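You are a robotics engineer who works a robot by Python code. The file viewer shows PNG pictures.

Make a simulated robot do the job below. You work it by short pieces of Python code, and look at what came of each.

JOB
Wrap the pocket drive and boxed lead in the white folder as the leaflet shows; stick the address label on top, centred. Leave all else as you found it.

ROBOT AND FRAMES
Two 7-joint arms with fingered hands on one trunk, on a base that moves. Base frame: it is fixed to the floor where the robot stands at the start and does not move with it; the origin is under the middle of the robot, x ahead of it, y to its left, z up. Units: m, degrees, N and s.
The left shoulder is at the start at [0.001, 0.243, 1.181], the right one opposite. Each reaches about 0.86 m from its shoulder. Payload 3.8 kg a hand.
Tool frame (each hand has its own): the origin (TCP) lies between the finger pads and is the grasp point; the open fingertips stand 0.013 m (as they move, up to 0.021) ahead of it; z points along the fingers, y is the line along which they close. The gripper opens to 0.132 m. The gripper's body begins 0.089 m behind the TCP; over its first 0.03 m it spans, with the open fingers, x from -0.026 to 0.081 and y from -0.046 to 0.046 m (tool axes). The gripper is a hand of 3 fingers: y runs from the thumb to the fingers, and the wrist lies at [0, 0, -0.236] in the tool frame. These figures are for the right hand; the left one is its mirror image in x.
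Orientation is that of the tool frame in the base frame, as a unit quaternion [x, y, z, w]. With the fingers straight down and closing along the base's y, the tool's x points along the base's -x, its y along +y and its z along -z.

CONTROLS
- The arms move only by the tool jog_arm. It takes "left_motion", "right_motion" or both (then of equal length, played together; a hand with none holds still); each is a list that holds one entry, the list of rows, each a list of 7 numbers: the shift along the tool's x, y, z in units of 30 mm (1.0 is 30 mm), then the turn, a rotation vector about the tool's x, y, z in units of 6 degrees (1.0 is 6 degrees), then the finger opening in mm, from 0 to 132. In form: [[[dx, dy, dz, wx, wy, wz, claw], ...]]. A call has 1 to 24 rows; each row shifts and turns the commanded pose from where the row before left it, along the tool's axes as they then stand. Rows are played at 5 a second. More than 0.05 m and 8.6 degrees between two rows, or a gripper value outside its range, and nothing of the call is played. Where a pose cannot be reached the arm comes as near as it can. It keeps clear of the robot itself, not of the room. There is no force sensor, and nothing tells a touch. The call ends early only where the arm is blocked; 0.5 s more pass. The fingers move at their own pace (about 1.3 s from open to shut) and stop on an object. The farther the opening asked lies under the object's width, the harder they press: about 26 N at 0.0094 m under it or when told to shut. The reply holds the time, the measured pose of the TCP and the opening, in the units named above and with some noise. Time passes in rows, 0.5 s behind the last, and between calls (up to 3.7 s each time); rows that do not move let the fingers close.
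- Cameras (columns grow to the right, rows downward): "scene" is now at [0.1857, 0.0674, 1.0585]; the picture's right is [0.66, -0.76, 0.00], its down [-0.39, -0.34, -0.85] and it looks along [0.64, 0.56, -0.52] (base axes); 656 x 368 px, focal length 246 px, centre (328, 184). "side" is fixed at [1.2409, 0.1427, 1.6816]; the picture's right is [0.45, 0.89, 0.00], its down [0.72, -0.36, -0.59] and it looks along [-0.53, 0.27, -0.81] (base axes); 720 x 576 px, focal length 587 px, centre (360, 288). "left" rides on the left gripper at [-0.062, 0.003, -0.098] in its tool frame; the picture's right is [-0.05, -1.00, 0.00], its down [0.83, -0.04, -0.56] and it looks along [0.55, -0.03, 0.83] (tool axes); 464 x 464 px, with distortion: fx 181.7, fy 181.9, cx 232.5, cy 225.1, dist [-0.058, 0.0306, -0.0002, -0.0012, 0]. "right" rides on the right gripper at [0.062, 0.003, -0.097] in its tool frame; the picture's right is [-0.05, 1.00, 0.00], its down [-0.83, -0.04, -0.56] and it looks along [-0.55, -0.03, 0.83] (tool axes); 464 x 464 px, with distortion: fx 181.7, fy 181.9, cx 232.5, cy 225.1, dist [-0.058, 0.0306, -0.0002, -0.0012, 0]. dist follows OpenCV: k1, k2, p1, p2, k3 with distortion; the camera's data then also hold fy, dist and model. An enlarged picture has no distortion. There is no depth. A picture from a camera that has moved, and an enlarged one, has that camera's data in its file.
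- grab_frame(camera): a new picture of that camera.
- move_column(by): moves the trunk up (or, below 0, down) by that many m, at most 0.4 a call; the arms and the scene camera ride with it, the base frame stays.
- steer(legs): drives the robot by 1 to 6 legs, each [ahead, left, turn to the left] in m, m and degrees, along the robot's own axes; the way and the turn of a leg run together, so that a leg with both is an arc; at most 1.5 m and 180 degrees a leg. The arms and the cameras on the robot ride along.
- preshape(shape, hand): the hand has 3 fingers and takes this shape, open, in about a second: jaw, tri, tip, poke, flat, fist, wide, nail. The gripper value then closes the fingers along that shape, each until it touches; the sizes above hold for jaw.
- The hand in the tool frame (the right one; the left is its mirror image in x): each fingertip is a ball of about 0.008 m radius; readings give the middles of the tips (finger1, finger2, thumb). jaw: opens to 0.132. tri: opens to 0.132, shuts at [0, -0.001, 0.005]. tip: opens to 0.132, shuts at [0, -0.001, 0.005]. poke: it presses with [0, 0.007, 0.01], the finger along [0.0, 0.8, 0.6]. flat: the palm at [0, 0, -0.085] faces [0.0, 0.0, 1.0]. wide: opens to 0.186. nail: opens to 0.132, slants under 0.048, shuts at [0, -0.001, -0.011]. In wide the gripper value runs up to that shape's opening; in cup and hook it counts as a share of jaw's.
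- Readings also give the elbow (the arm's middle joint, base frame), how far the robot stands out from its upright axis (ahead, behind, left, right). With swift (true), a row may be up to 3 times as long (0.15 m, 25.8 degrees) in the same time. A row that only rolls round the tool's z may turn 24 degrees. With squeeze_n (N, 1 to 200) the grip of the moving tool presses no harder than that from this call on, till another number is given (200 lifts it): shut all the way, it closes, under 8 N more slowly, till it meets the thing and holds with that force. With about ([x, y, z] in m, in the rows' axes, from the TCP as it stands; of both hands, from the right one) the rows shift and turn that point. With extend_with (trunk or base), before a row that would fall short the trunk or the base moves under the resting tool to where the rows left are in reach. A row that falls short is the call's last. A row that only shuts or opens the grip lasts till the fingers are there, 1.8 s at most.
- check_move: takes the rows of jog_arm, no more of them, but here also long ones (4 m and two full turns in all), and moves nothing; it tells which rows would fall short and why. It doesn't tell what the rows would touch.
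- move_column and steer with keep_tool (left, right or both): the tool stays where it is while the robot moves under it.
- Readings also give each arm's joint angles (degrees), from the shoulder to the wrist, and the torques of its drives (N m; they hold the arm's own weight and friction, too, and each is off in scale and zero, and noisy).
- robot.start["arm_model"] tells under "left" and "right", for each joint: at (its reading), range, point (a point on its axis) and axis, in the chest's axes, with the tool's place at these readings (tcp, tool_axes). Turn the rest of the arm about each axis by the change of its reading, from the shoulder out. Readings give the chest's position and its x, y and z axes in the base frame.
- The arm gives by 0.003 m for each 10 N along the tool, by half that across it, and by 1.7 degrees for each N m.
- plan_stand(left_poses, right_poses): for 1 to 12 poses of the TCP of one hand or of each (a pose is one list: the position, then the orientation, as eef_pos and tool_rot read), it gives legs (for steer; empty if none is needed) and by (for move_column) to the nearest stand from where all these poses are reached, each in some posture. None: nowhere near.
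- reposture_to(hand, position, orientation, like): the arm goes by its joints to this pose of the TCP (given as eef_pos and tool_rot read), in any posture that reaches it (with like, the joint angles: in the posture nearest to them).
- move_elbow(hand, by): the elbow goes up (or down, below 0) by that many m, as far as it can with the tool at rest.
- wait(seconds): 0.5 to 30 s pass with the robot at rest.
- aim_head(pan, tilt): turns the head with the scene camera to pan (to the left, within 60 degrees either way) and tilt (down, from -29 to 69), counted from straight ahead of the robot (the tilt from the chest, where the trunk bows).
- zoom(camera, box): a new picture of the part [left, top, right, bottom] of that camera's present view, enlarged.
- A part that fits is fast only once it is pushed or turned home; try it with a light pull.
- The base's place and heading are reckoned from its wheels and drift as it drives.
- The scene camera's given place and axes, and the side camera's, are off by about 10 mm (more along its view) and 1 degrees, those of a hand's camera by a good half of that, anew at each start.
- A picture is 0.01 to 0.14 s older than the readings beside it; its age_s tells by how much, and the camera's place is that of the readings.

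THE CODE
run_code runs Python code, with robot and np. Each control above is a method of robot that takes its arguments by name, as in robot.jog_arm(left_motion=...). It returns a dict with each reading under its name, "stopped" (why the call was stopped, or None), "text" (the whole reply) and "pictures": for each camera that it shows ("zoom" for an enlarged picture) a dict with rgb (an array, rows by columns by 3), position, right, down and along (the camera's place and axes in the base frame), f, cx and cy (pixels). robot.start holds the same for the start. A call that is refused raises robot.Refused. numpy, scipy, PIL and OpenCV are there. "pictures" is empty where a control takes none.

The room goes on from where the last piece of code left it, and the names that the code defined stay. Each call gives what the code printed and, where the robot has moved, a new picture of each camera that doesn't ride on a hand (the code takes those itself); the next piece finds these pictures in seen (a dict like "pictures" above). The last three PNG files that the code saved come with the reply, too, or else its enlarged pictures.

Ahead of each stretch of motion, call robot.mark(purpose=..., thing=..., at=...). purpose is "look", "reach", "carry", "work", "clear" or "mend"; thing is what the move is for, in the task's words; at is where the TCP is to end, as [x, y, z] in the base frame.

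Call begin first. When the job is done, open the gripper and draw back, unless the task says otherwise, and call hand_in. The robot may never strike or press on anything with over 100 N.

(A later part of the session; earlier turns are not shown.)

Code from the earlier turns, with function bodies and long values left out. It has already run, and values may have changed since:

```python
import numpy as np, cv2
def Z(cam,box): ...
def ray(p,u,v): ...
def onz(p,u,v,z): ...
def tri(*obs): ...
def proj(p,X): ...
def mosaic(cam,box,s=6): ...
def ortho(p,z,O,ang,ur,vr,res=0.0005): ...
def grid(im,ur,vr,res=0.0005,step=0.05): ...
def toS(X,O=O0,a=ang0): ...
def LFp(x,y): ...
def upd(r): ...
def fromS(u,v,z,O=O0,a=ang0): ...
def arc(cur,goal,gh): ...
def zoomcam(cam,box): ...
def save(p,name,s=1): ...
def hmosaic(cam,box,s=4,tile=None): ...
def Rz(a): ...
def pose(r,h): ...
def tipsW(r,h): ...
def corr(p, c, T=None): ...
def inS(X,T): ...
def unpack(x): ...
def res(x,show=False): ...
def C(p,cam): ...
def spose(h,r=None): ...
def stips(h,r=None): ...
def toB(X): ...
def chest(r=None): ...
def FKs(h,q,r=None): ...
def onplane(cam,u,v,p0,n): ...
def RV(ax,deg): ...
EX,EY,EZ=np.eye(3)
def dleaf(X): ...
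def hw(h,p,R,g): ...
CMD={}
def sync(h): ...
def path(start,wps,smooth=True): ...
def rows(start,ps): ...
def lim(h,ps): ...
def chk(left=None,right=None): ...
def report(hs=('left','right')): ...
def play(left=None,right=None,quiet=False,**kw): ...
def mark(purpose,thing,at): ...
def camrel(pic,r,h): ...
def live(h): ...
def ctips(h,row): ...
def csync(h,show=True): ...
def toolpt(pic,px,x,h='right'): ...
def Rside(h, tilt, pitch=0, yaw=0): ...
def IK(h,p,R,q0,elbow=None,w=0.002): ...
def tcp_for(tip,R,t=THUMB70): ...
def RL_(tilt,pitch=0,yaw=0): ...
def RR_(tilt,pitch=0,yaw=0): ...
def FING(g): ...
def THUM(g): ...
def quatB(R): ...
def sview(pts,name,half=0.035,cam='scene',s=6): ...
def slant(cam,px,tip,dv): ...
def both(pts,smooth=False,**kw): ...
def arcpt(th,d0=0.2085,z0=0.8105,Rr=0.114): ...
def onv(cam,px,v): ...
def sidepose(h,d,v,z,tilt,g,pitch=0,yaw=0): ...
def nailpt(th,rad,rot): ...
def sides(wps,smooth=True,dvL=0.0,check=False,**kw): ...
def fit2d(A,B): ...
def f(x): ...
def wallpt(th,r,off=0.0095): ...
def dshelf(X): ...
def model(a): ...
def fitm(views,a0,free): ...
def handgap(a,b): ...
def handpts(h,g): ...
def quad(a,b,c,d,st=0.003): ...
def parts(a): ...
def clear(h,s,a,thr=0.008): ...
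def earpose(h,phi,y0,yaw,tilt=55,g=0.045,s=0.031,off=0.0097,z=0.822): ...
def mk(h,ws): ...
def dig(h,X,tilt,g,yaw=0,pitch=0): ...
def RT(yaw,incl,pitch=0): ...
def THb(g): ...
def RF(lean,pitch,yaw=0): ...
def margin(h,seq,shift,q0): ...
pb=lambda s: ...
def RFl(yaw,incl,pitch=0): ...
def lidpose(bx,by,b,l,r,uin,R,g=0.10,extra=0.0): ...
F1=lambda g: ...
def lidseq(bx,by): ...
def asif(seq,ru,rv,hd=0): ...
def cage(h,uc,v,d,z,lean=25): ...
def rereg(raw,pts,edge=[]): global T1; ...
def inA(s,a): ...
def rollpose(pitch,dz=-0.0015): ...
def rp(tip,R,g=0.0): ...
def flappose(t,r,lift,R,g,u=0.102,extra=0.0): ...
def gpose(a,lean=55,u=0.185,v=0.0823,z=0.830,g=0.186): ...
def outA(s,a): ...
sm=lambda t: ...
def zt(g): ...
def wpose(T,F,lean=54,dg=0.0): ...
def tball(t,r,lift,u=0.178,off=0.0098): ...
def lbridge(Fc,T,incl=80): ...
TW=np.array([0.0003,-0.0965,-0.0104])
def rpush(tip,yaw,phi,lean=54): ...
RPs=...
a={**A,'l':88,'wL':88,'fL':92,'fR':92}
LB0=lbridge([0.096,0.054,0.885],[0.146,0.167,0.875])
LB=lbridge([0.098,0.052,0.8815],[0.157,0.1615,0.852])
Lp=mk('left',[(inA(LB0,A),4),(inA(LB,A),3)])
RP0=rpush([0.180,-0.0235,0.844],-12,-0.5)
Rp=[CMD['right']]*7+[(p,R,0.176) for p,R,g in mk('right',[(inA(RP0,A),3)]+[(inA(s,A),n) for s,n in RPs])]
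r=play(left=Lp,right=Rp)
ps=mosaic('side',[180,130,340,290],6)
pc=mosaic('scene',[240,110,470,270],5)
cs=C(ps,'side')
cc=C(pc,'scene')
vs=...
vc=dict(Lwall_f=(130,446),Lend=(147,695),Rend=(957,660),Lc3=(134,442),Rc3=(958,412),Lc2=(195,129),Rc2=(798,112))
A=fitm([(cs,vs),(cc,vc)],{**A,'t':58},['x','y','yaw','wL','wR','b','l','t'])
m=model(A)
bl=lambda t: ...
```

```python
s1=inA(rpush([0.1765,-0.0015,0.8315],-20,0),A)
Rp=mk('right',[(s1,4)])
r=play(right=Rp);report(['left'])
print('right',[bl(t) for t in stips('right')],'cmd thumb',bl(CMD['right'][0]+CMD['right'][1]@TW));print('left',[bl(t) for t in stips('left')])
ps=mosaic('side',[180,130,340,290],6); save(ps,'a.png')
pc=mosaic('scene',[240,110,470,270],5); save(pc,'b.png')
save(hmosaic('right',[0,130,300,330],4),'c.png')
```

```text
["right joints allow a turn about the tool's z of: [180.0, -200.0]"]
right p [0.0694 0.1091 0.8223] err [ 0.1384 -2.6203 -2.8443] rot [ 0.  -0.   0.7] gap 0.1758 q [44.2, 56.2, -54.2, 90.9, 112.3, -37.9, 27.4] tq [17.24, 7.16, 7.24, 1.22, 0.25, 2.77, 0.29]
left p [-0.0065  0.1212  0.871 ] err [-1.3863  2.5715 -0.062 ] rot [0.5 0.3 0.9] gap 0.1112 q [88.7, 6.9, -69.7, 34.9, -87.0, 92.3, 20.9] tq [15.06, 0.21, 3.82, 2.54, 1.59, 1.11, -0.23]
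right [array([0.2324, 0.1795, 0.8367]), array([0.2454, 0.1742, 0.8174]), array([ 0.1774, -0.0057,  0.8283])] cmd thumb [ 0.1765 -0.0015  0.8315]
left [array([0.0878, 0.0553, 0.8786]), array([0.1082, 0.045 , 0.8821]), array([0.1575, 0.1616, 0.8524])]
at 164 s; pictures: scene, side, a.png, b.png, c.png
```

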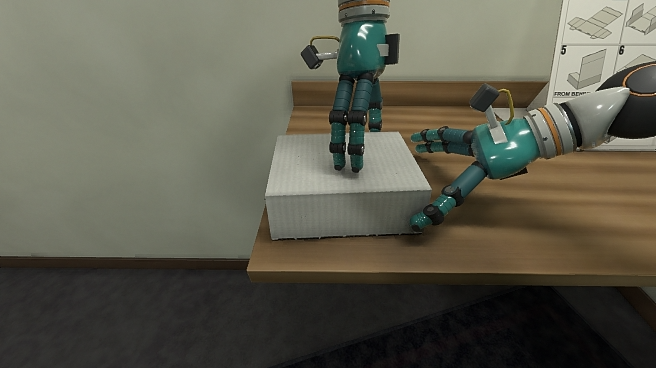

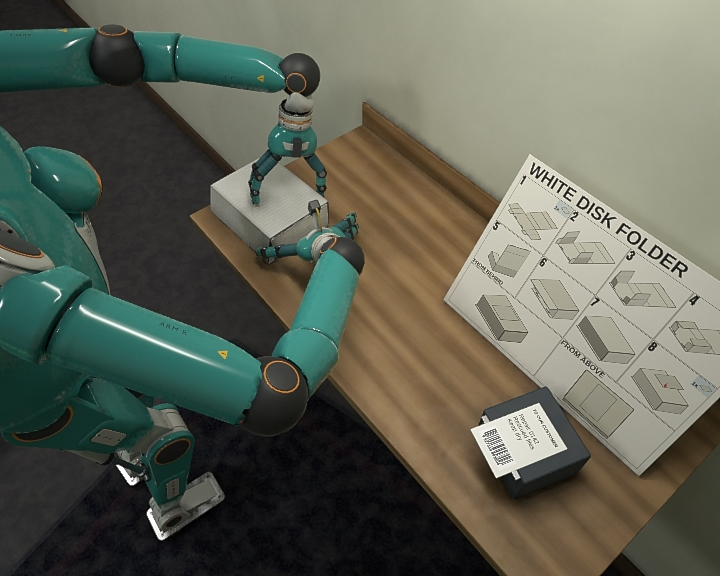

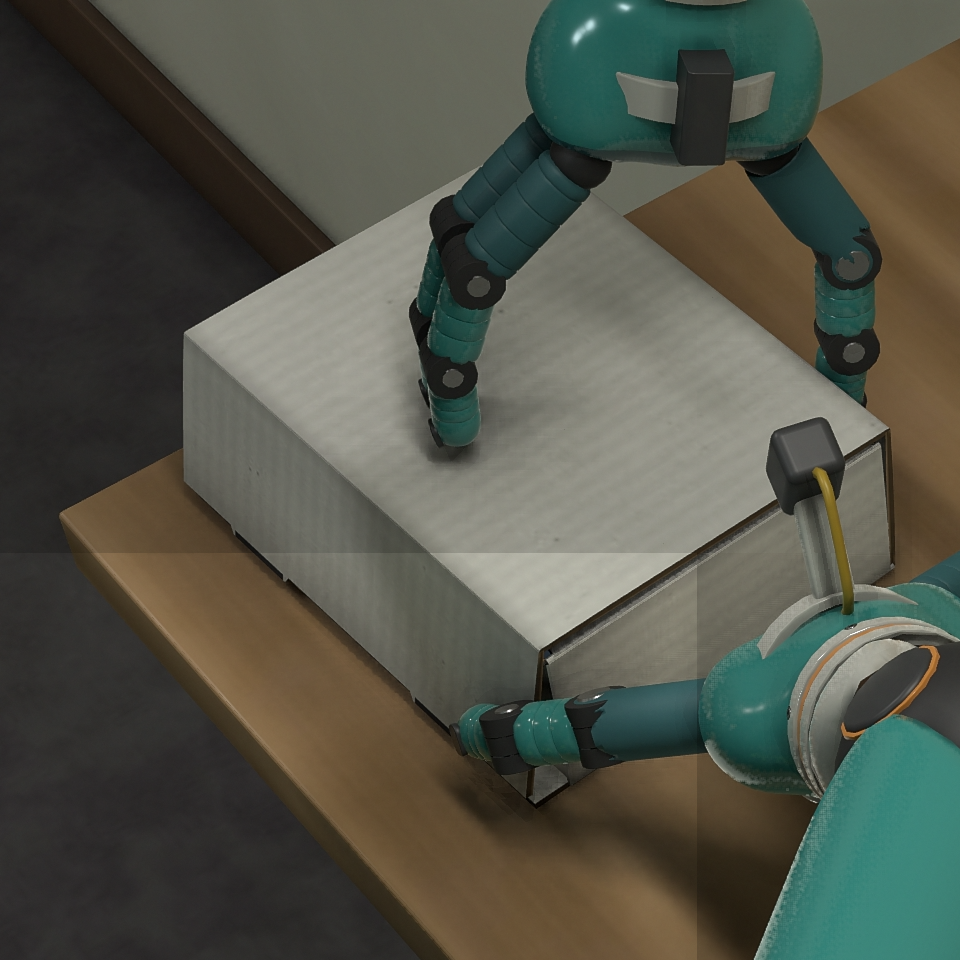

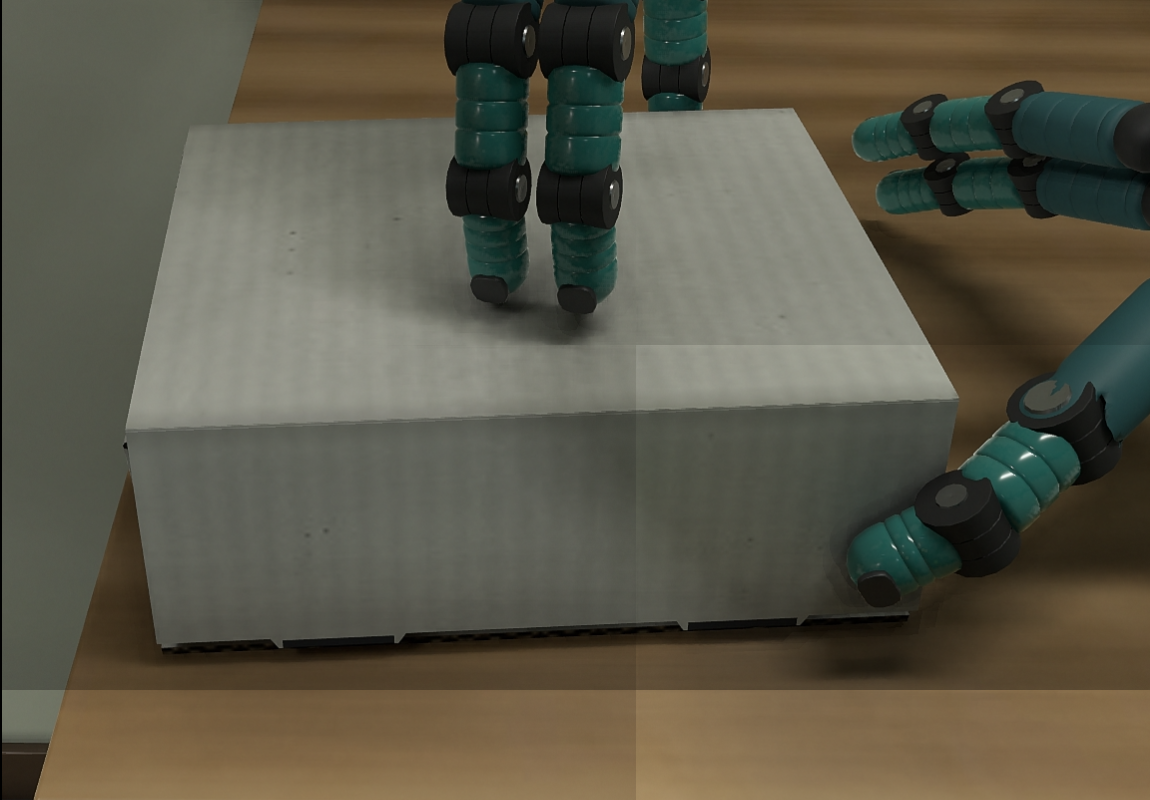

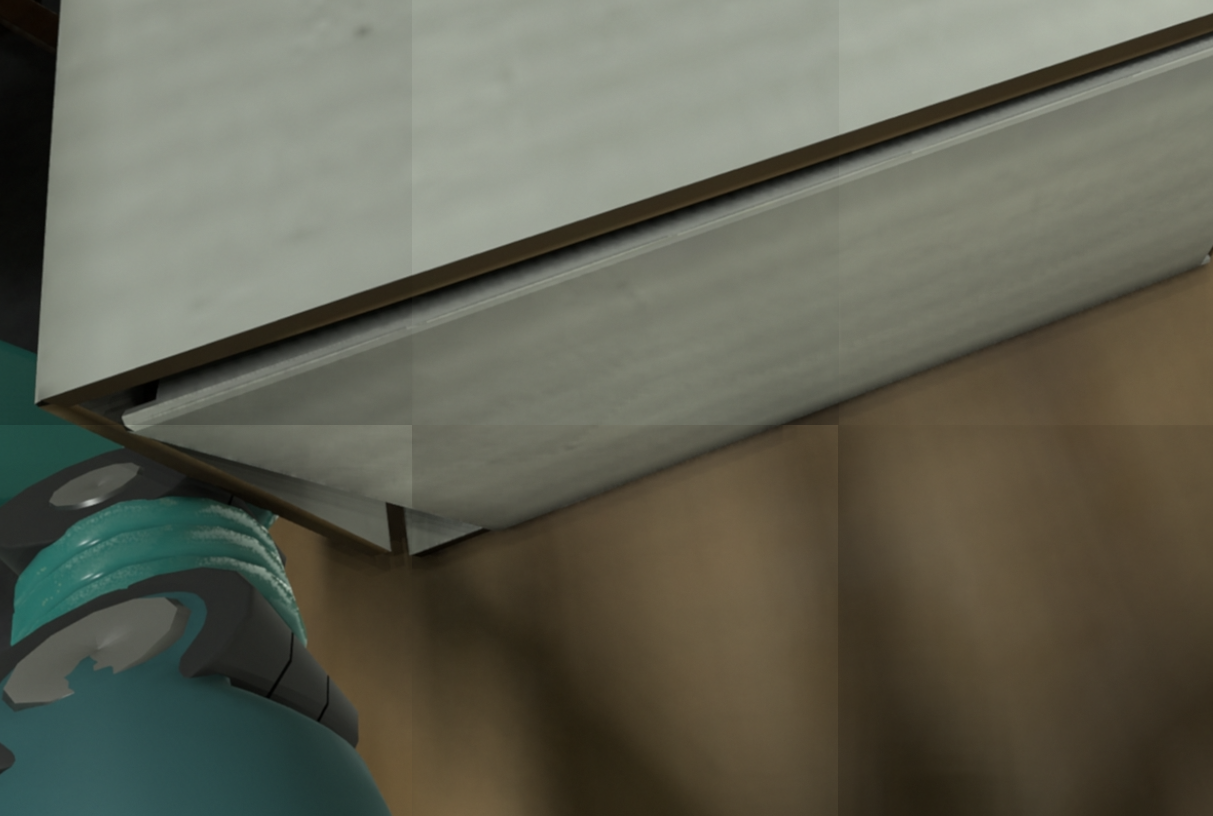

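```python
cs=C(ps,'side');cc=C(pc,'scene')
vs=dict(Lend=(184,480),Rend=(529,796),Rlip=(537,803),Lc3=(185,335),Rc2=(886,432),Rc3=(541,652),Rback=(891,567),Rwall_f=(549,660))
vc=dict(Lwall_f=(127,446),Lend=(158,643),Llip=(161,648),Rlip=(907,615),Lc3=(127,433),Rc3=(957,400),Lc2=(190,130),Rc2=(794,111))
A=fitm([(cs,vs),(cc,vc)],{**A,'t':78},['x','y','yaw','wL','wR','b','l','t'])
m=model(A);print({k:bl(m[k]) for k in ('Lc3','Rc3','Rend')})
save(mosaic('scene',[266,228,330,248],16),'a.png');save(mosaic('scene',[366,222,430,242],16),'b.png');save(mosaic('side',[205,200,280,270],12),'c.png')
```

```text
{'x': -0.1325, 'y': 0.0126, 'yaw': 3.9, 'wL': 87.8, 'wR': 88.2, 'eL': 87.9, 'eR': 90.2, 'fL': 71.2, 'fR': 71.9, 'b': 87.6, 'l': 91.2, 't': 75.6} max res 3.2
{'Lc3': array([-0.    ,  0.0126,  0.8669]), 'Rc3': array([0.1924, 0.0126, 0.8669]), 'Rend': array([ 0.1924, -0.0026,  0.809 ])}
at 164 s; pictures: a.png, b.png, c.png
```

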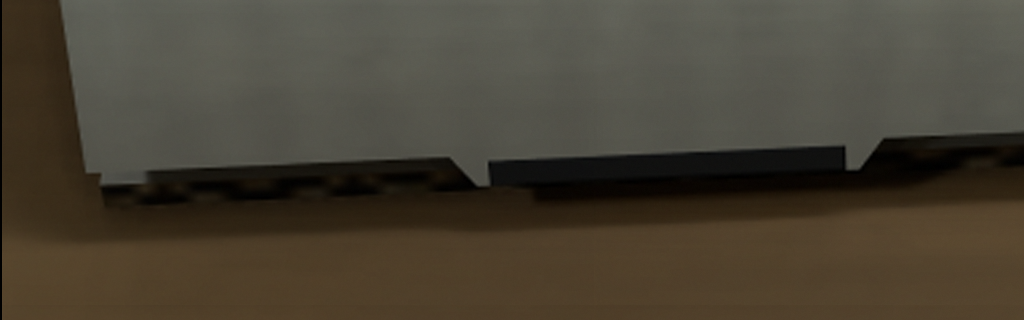

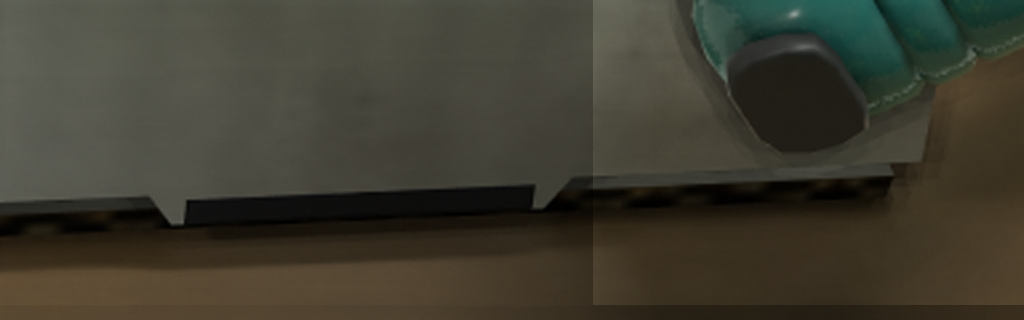

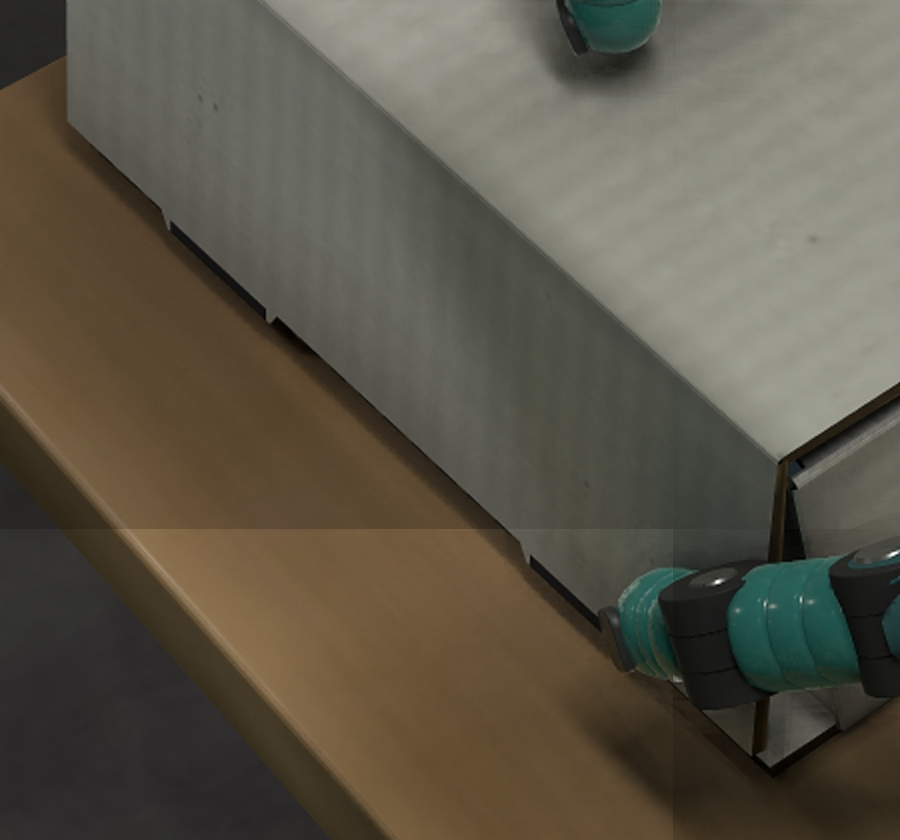

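```python
s2=inA(rpush([0.1775,0.0085,0.830],-20,0),A)
Rp=mk('right',[(s2,4)])
r=play(right=Rp);report(['left'])
print('right',[bl(t) for t in stips('right')],'cmd thumb',bl(CMD['right'][0]+CMD['right'][1]@TW));print('left',[bl(t) for t in stips('left')])
ps=mosaic('side',[180,130,340,290],6); save(ps,'a.png')
pc=mosaic('scene',[255,120,445,255],6); save(pc,'b.png')
save(hmosaic('right',[0,130,300,330],4),'c.png')
```

```text
["right joints allow a turn about the tool's z of: [180.0, -200.0]"]
right p [0.0691 0.1185 0.8211] err [ 0.9019 -3.2028 -2.5443] rot [ 0.2 -0.3  0.6] gap 0.1776 q [44.9, 54.7, -53.8, 88.2, 112.8, -39.4, 25.9] tq [17.76, 6.43, 7.98, 1.12, 0.4, 2.92, 0.36]
left p [-0.0079  0.1224  0.8708] err [-2.8583  3.7392 -0.262 ] rot [0.4 0.3 0.7] gap 0.1098 q [88.7, 7.0, -69.6, 34.7, -86.9, 92.3, 20.6] tq [15.5, -0.43, 4.79, 3.15, 2.13, 0.86, -0.33]
right [array([0.2341, 0.1888, 0.8358]), array([0.2472, 0.1835, 0.8166]), array([0.1808, 0.0042, 0.8274])] cmd thumb [0.1775 0.0085 0.83  ]
left [array([0.0875, 0.057 , 0.8785]), array([0.1079, 0.0466, 0.882 ]), array([0.1562, 0.1616, 0.8522])]
at 165 s; pictures: scene, side, a.png, b.png, c.png
```

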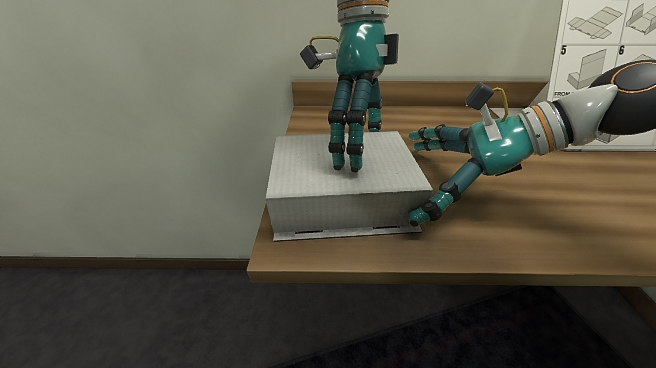

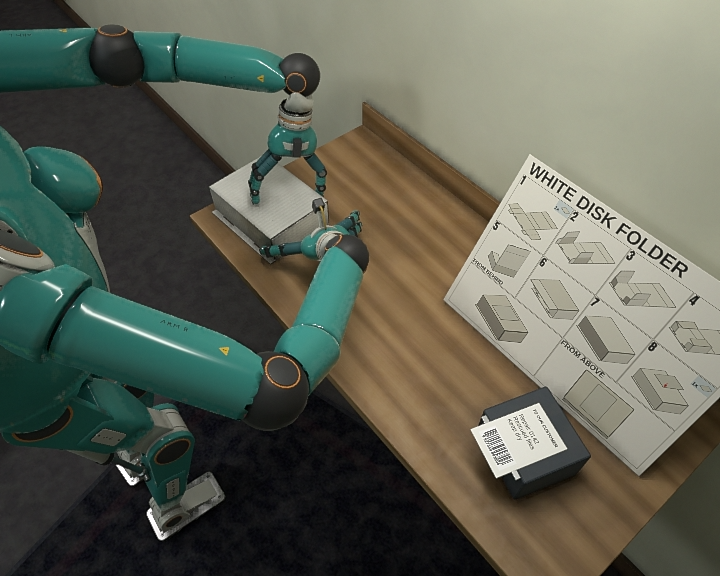

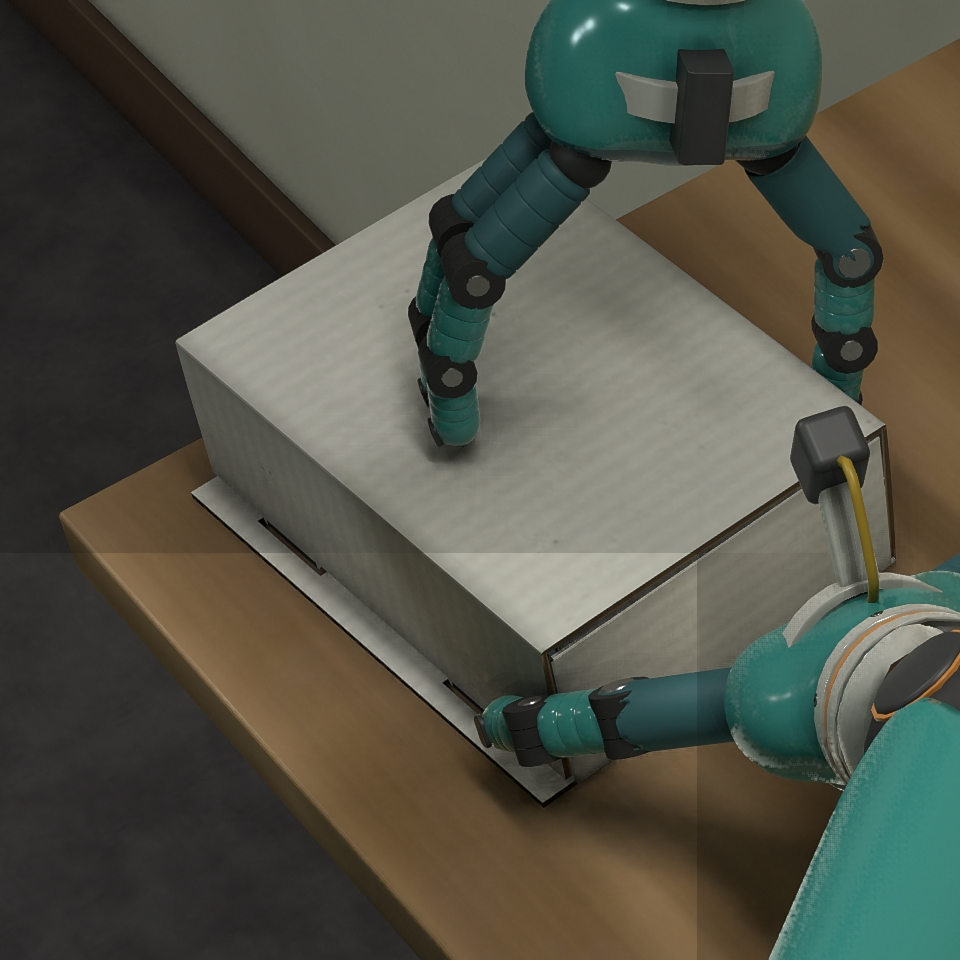

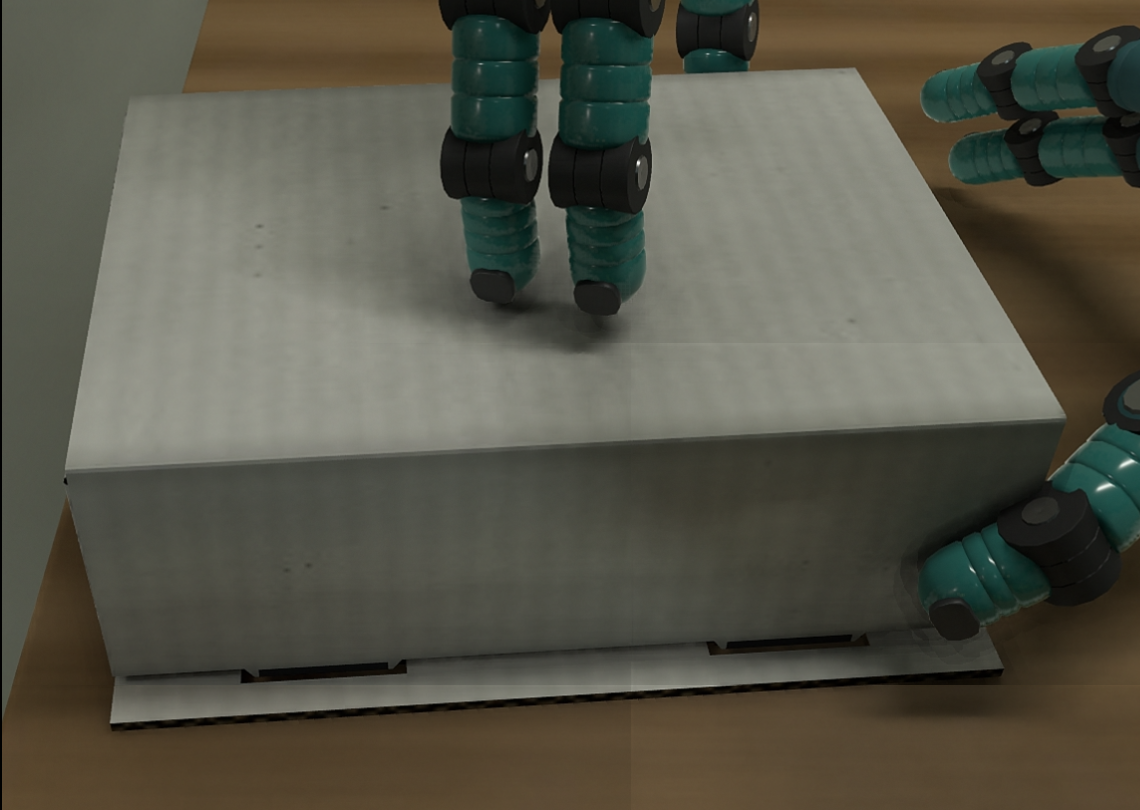

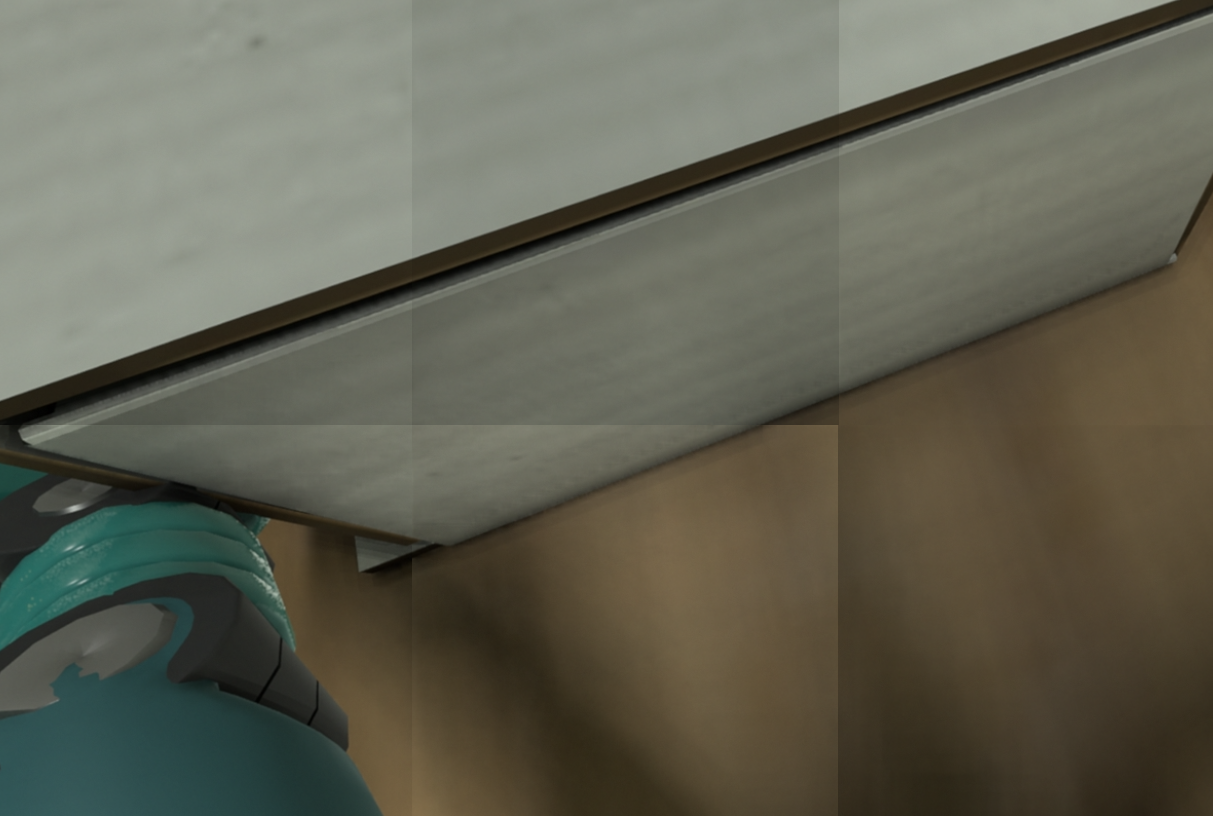

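```python
save(mosaic('scene',[268,224,330,244],16),'a.png');save(mosaic('scene',[366,220,428,240],16),'b.png');save(mosaic('side',[208,200,283,270],12),'c.png')
cs=C(ps,'side');cc=C(pc,'scene')
vs=dict(Llip=(192,493),Rlip=(543,803),Lend=(217,475),Rend=(568,777),Lc3=(178,343),Rc2=(882,429),Rc3=(546,655),Rback=(892,560))
vc=dict(Llip=(111,723),Rlip=(1002,669),Lend=(114,676),Lc3=(68,472),Rc3=(1063,420),Lc2=(130,100),Rc2=(856,70))
A=fitm([(cs,vs),(cc,vc)],{**A,'t':90},['x','y','yaw','b','l','t'])
m=model(A);print({k:bl(m[k]) for k in ('Lc3','Rc3','Rend')})
```

```text
{'x': -0.1326, 'y': 0.0127, 'yaw': 5.0, 'wL': 87.8, 'wR': 88.2, 'eL': 87.9, 'eR': 90.2, 'fL': 71.2, 'fR': 71.9, 'b': 88.7, 'l': 90.5, 't': 88.8} max res 3.9
{'Lc3': array([-0.    ,  0.0114,  0.8661]), 'Rc3': array([0.1924, 0.0114, 0.8661]), 'Rend': array([0.1924, 0.0104, 0.8063])}
at 165 s; pictures: a.png, b.png, c.png
```

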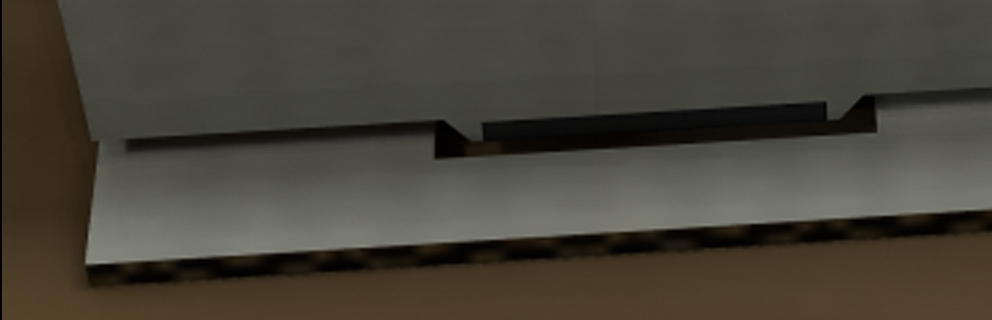

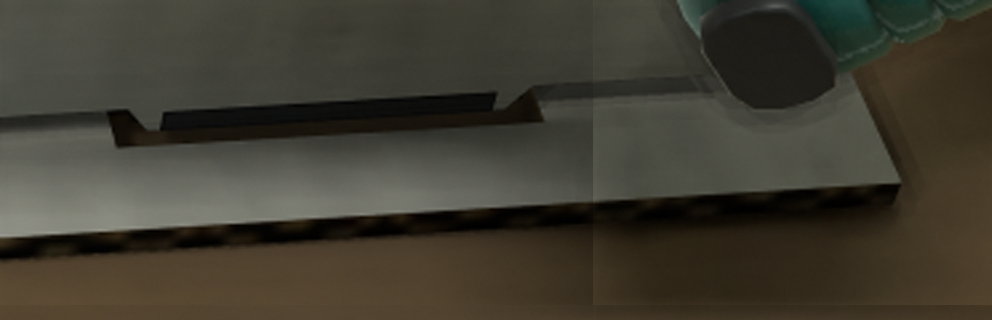

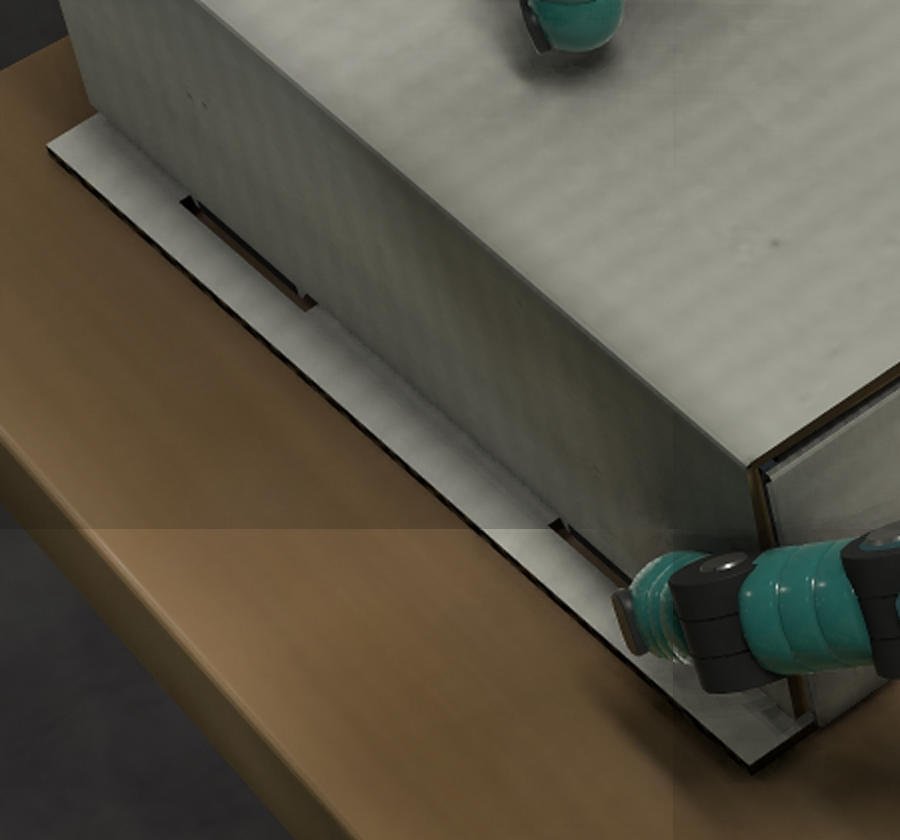

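```python
dn=lambda h,d:(CMD[h][0]+np.array([0,0,-d]),CMD[h][1],CMD[h][2])
Lp=mk('left',[(dn('left',0.009),4)]);Rp=mk('right',[(dn('right',0.007),4)])
mark('work','white folder: tabs into the slots',Lp[-1][0])
r=play(left=Lp,right=Rp)
print('right',[bl(t) for t in stips('right')]);print('left',[bl(t) for t in stips('left')])
save(mosaic('scene',[268,224,330,244],16),'a.png');save(mosaic('scene',[366,220,428,240],16),'b.png');save(mosaic('side',[208,200,283,270],12),'c.png')
```

```text
["left joints allow a turn about the tool's z of: [190.0, -150.0]", "right joints allow a turn about the tool's z of: [180.0, -200.0]"]
left p [-0.0073  0.1223  0.8652] err [-2.2513  3.6993  3.138 ] rot [ 0.8 -0.2  0.6] gap 0.1107 q [88.2, 6.5, -69.8, 34.0, -87.1, 91.5, 19.9] tq [11.27, -2.06, 2.21, 2.31, 1.55, 1.2, -0.25]
right p [0.0692 0.1181 0.8173] err [ 1.0051 -3.638   0.6557] rot [-0.5  0.   0.9] gap 0.175 q [44.6, 54.0, -53.6, 87.0, 113.3, -40.0, 25.1] tq [15.71, 5.97, 5.12, 0.2, -0.36, 2.74, 0.03]
right [array([0.2362, 0.1859, 0.8307]), array([0.249 , 0.1802, 0.8115]), array([0.1794, 0.0003, 0.8257])]
left [array([0.0858, 0.0574, 0.8722]), array([0.1078, 0.0462, 0.8759]), array([0.1589, 0.1603, 0.8472])]
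at 166 s; pictures: scene, side, a.png, b.png, c.png
```

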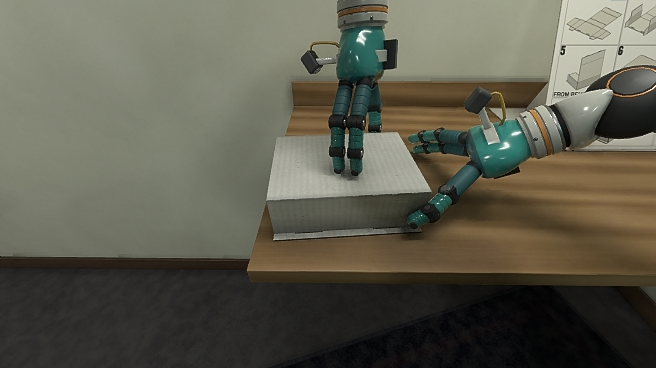

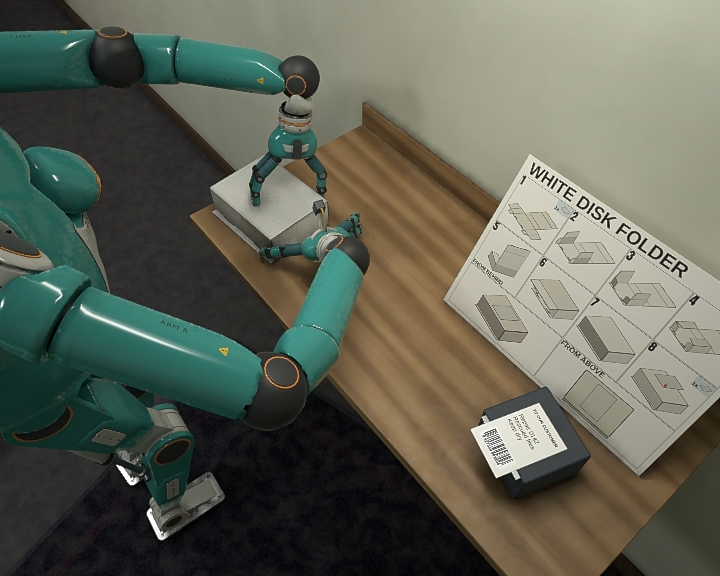

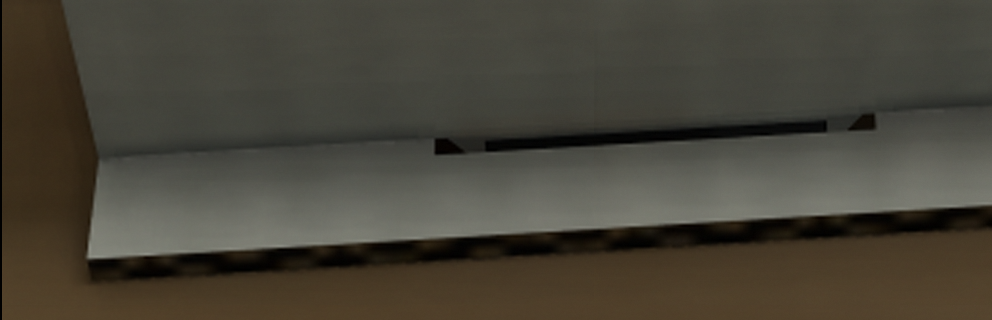

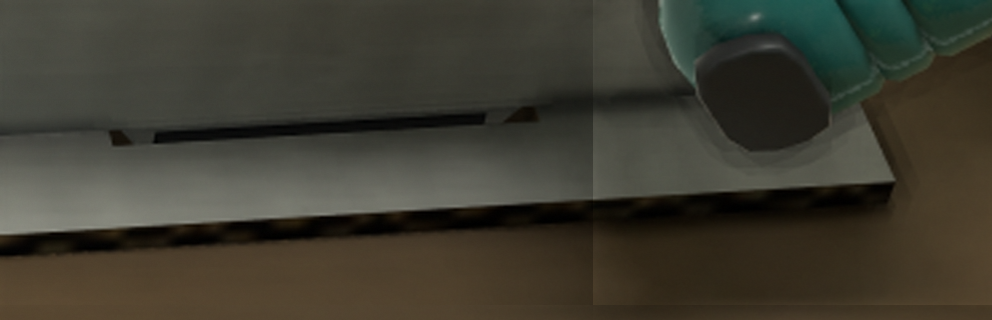

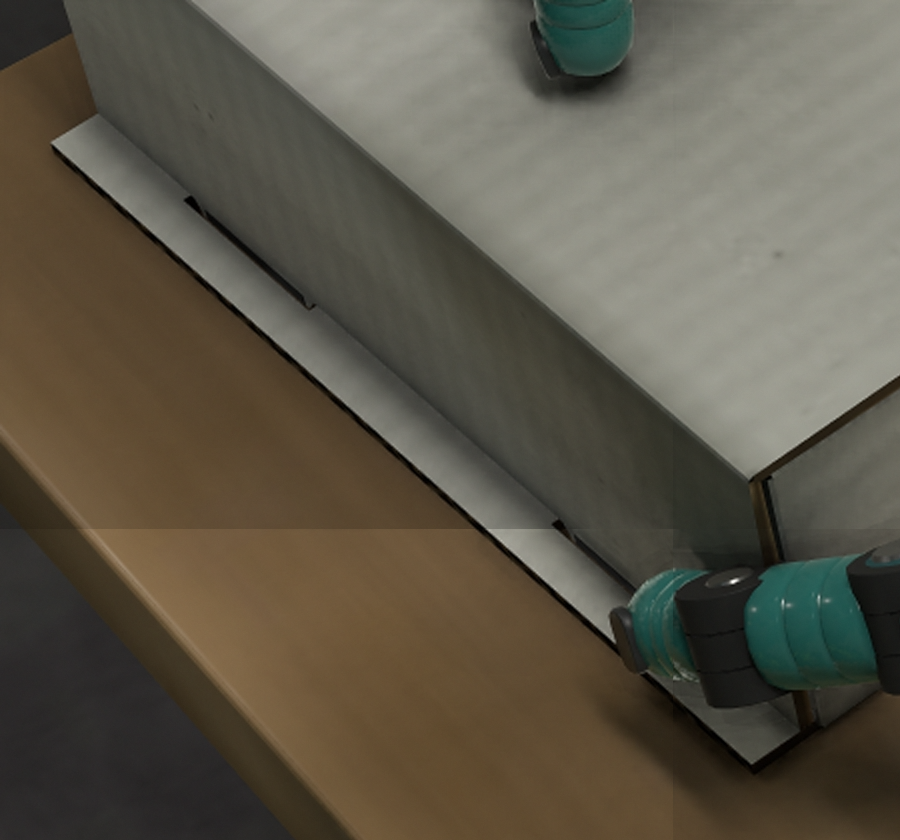

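```python
pL,RL0,gL=CMD['left'];pR,RR0,gR_=CMD['right']
Lp=mk('left',[((pL+np.array([-0.002,0.0035,-0.0005]),RL0,gL),3),((pL+np.array([-0.002,0.005,0.004]),RL0,gL+0.004),2),((pL+np.array([-0.003,0.007,0.016]),RL0,gL+0.006),3)])
Rp=mk('right',[((pR+np.array([0.002,-0.011,0.001]),RR0,gR_),3),((pR+np.array([0.022,-0.020,0.014]),RR0,gR_),3),((pR+np.array([0.04,-0.022,0.03]),RR0,gR_),2)])
mark('clear','white folder',Rp[-1][0])
r=play(left=Lp,right=Rp)
print('left',[bl(t) for t in stips('left')])
pc=mosaic('scene',[255,120,445,255],6); save(pc,'a.png');save(mosaic('scene',[266,220,430,246],8),'b.png');ps=mosaic('side',[190,150,340,280],7);save(ps,'c.png')
```

```text
["left joints allow a turn about the tool's z of: [190.0, -150.0]", "right joints allow a turn about the tool's z of: [180.0, -200.0]"]
left p [-0.008   0.1276  0.8784] err [0.0428 2.0013 0.338 ] rot [ 0.1 -0.1 -0. ] gap 0.1155 q [89.9, 5.8, -69.4, 31.2, -86.3, 93.3, 17.7] tq [15.91, 4.05, 3.28, 1.02, 0.26, 0.12, 0.04]
right p [0.1075 0.0992 0.8469] err [-0.6938 -0.4992  0.2557] rot [0.1 0.  0.1] gap 0.175 q [41.0, 61.9, -49.6, 94.3, 115.7, -40.8, 25.5] tq [12.27, 7.83, 5.33, 1.24, 0.3, 0.39, -0.01]
left [array([0.0852, 0.0607, 0.8872]), array([0.1055, 0.0492, 0.8915]), array([0.1613, 0.1671, 0.8589])]
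at 168 s; pictures: scene, side, a.png, b.png, c.png
```

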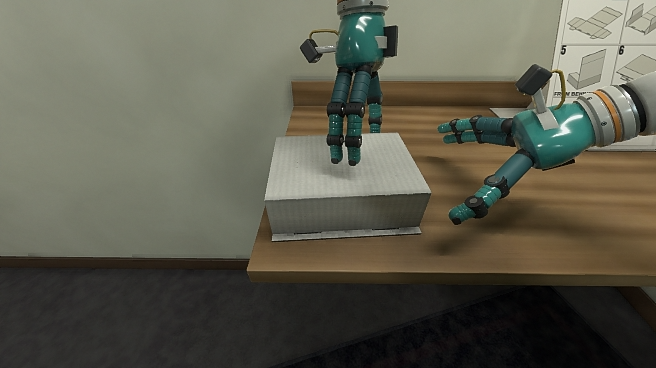

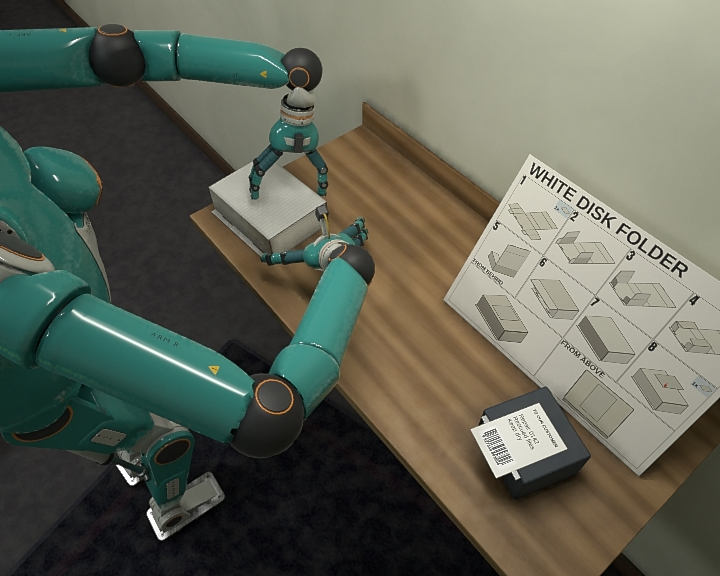

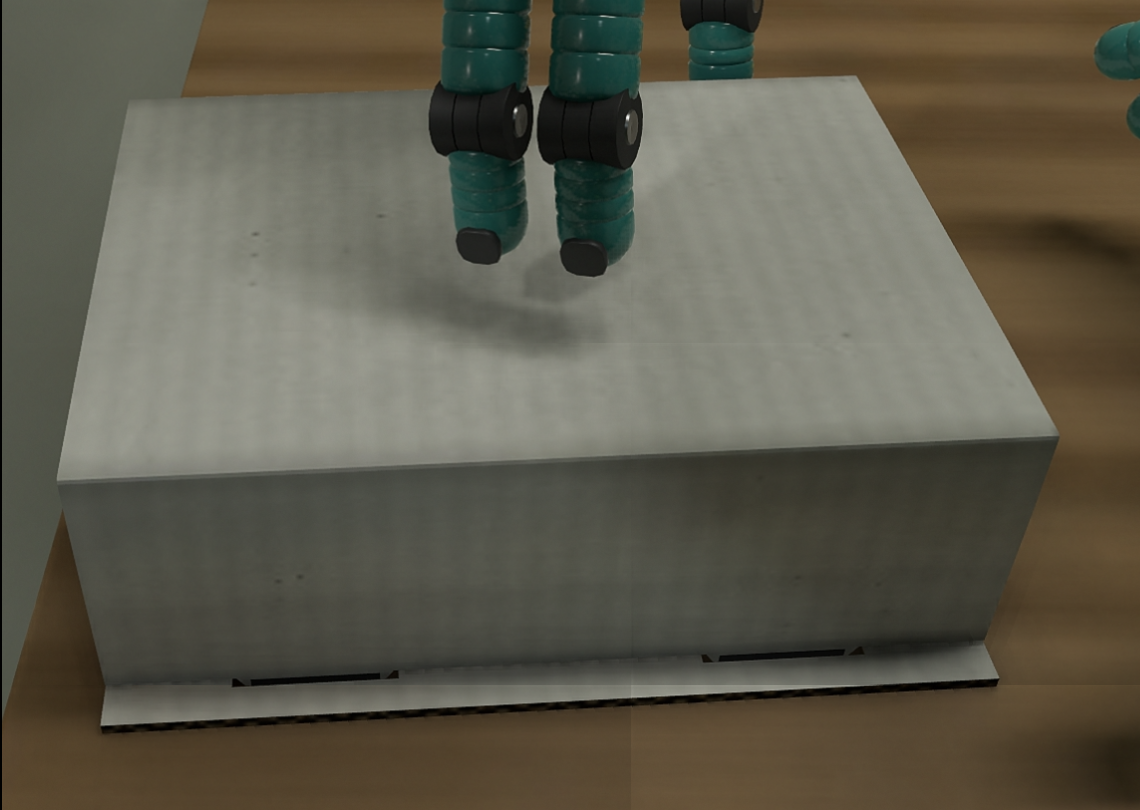

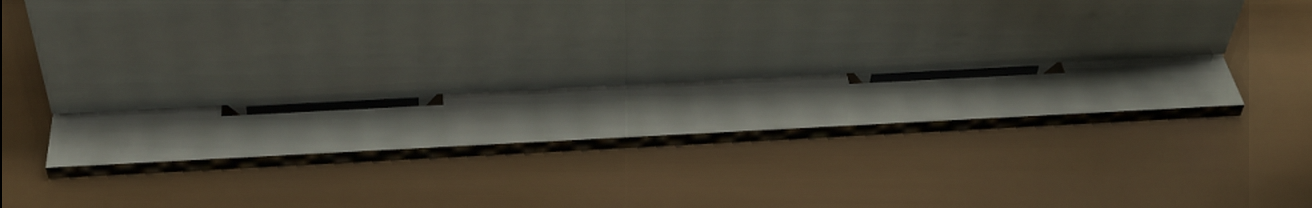

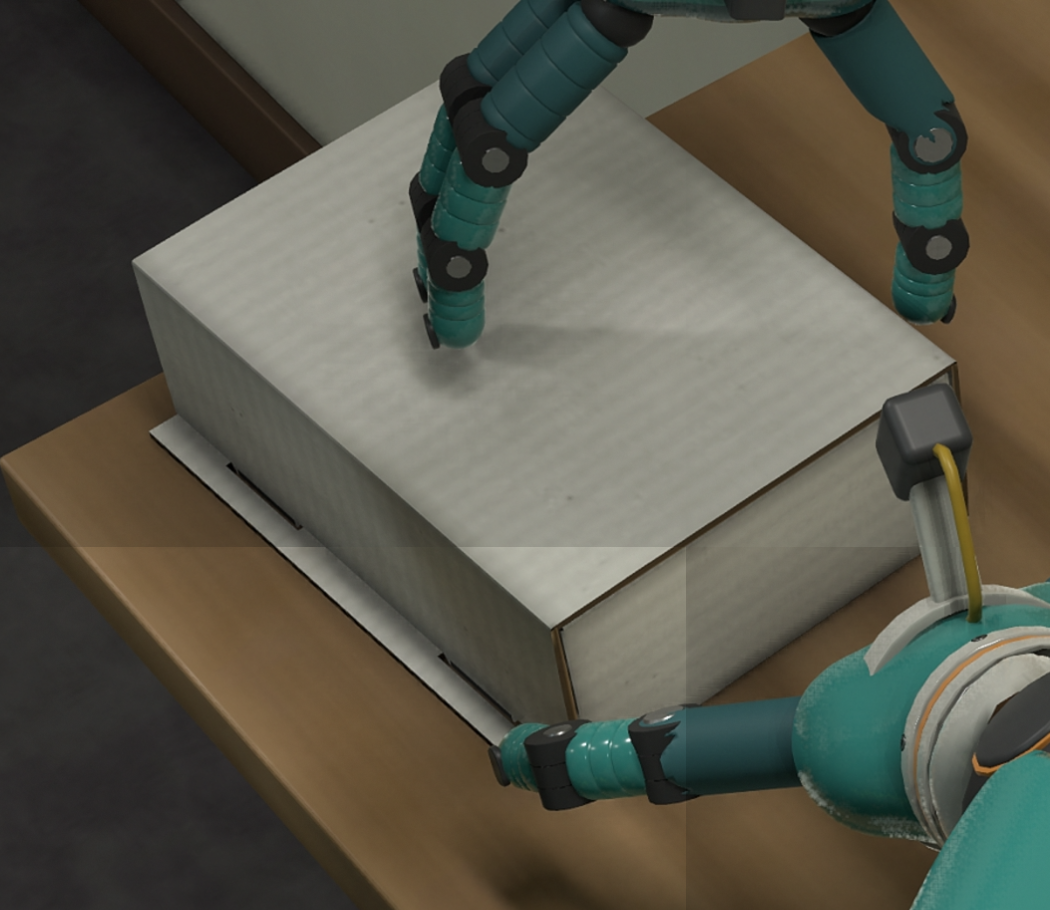

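```python
cs=C(ps,'side');cc=C(pc,'scene')
vs=dict(Llip=(150,432),Lend=(178,414),Lc3=(133,264),Rc2=(953,365),Rc3=(554,630))
vc=dict(Llip=(102,727),Rlip=(997,679),Lend=(105,686),Rend=(984,642),Lc3=(58,484),Rc3=(1057,437),Lc2=(129,104),Rc2=(856,78))
A=fitm([(cs,vs),(cc,vc)],{**A,'t':90},['x','y','yaw','b','l','t'])
pl=mosaic('side',[460,375,600,505],8);save(pl,'a.png')
save(mosaic('side',[550,320,720,460],7),'b.png')
```

```text
{'x': -0.1336, 'y': 0.0111, 'yaw': 4.4, 'wL': 87.8, 'wR': 88.2, 'eL': 87.9, 'eR': 90.2, 'fL': 71.2, 'fR': 71.9, 'b': 89.3, 'l': 90.6, 't': 87.9} max res 3.2
at 168 s; pictures: a.png, b.png
```

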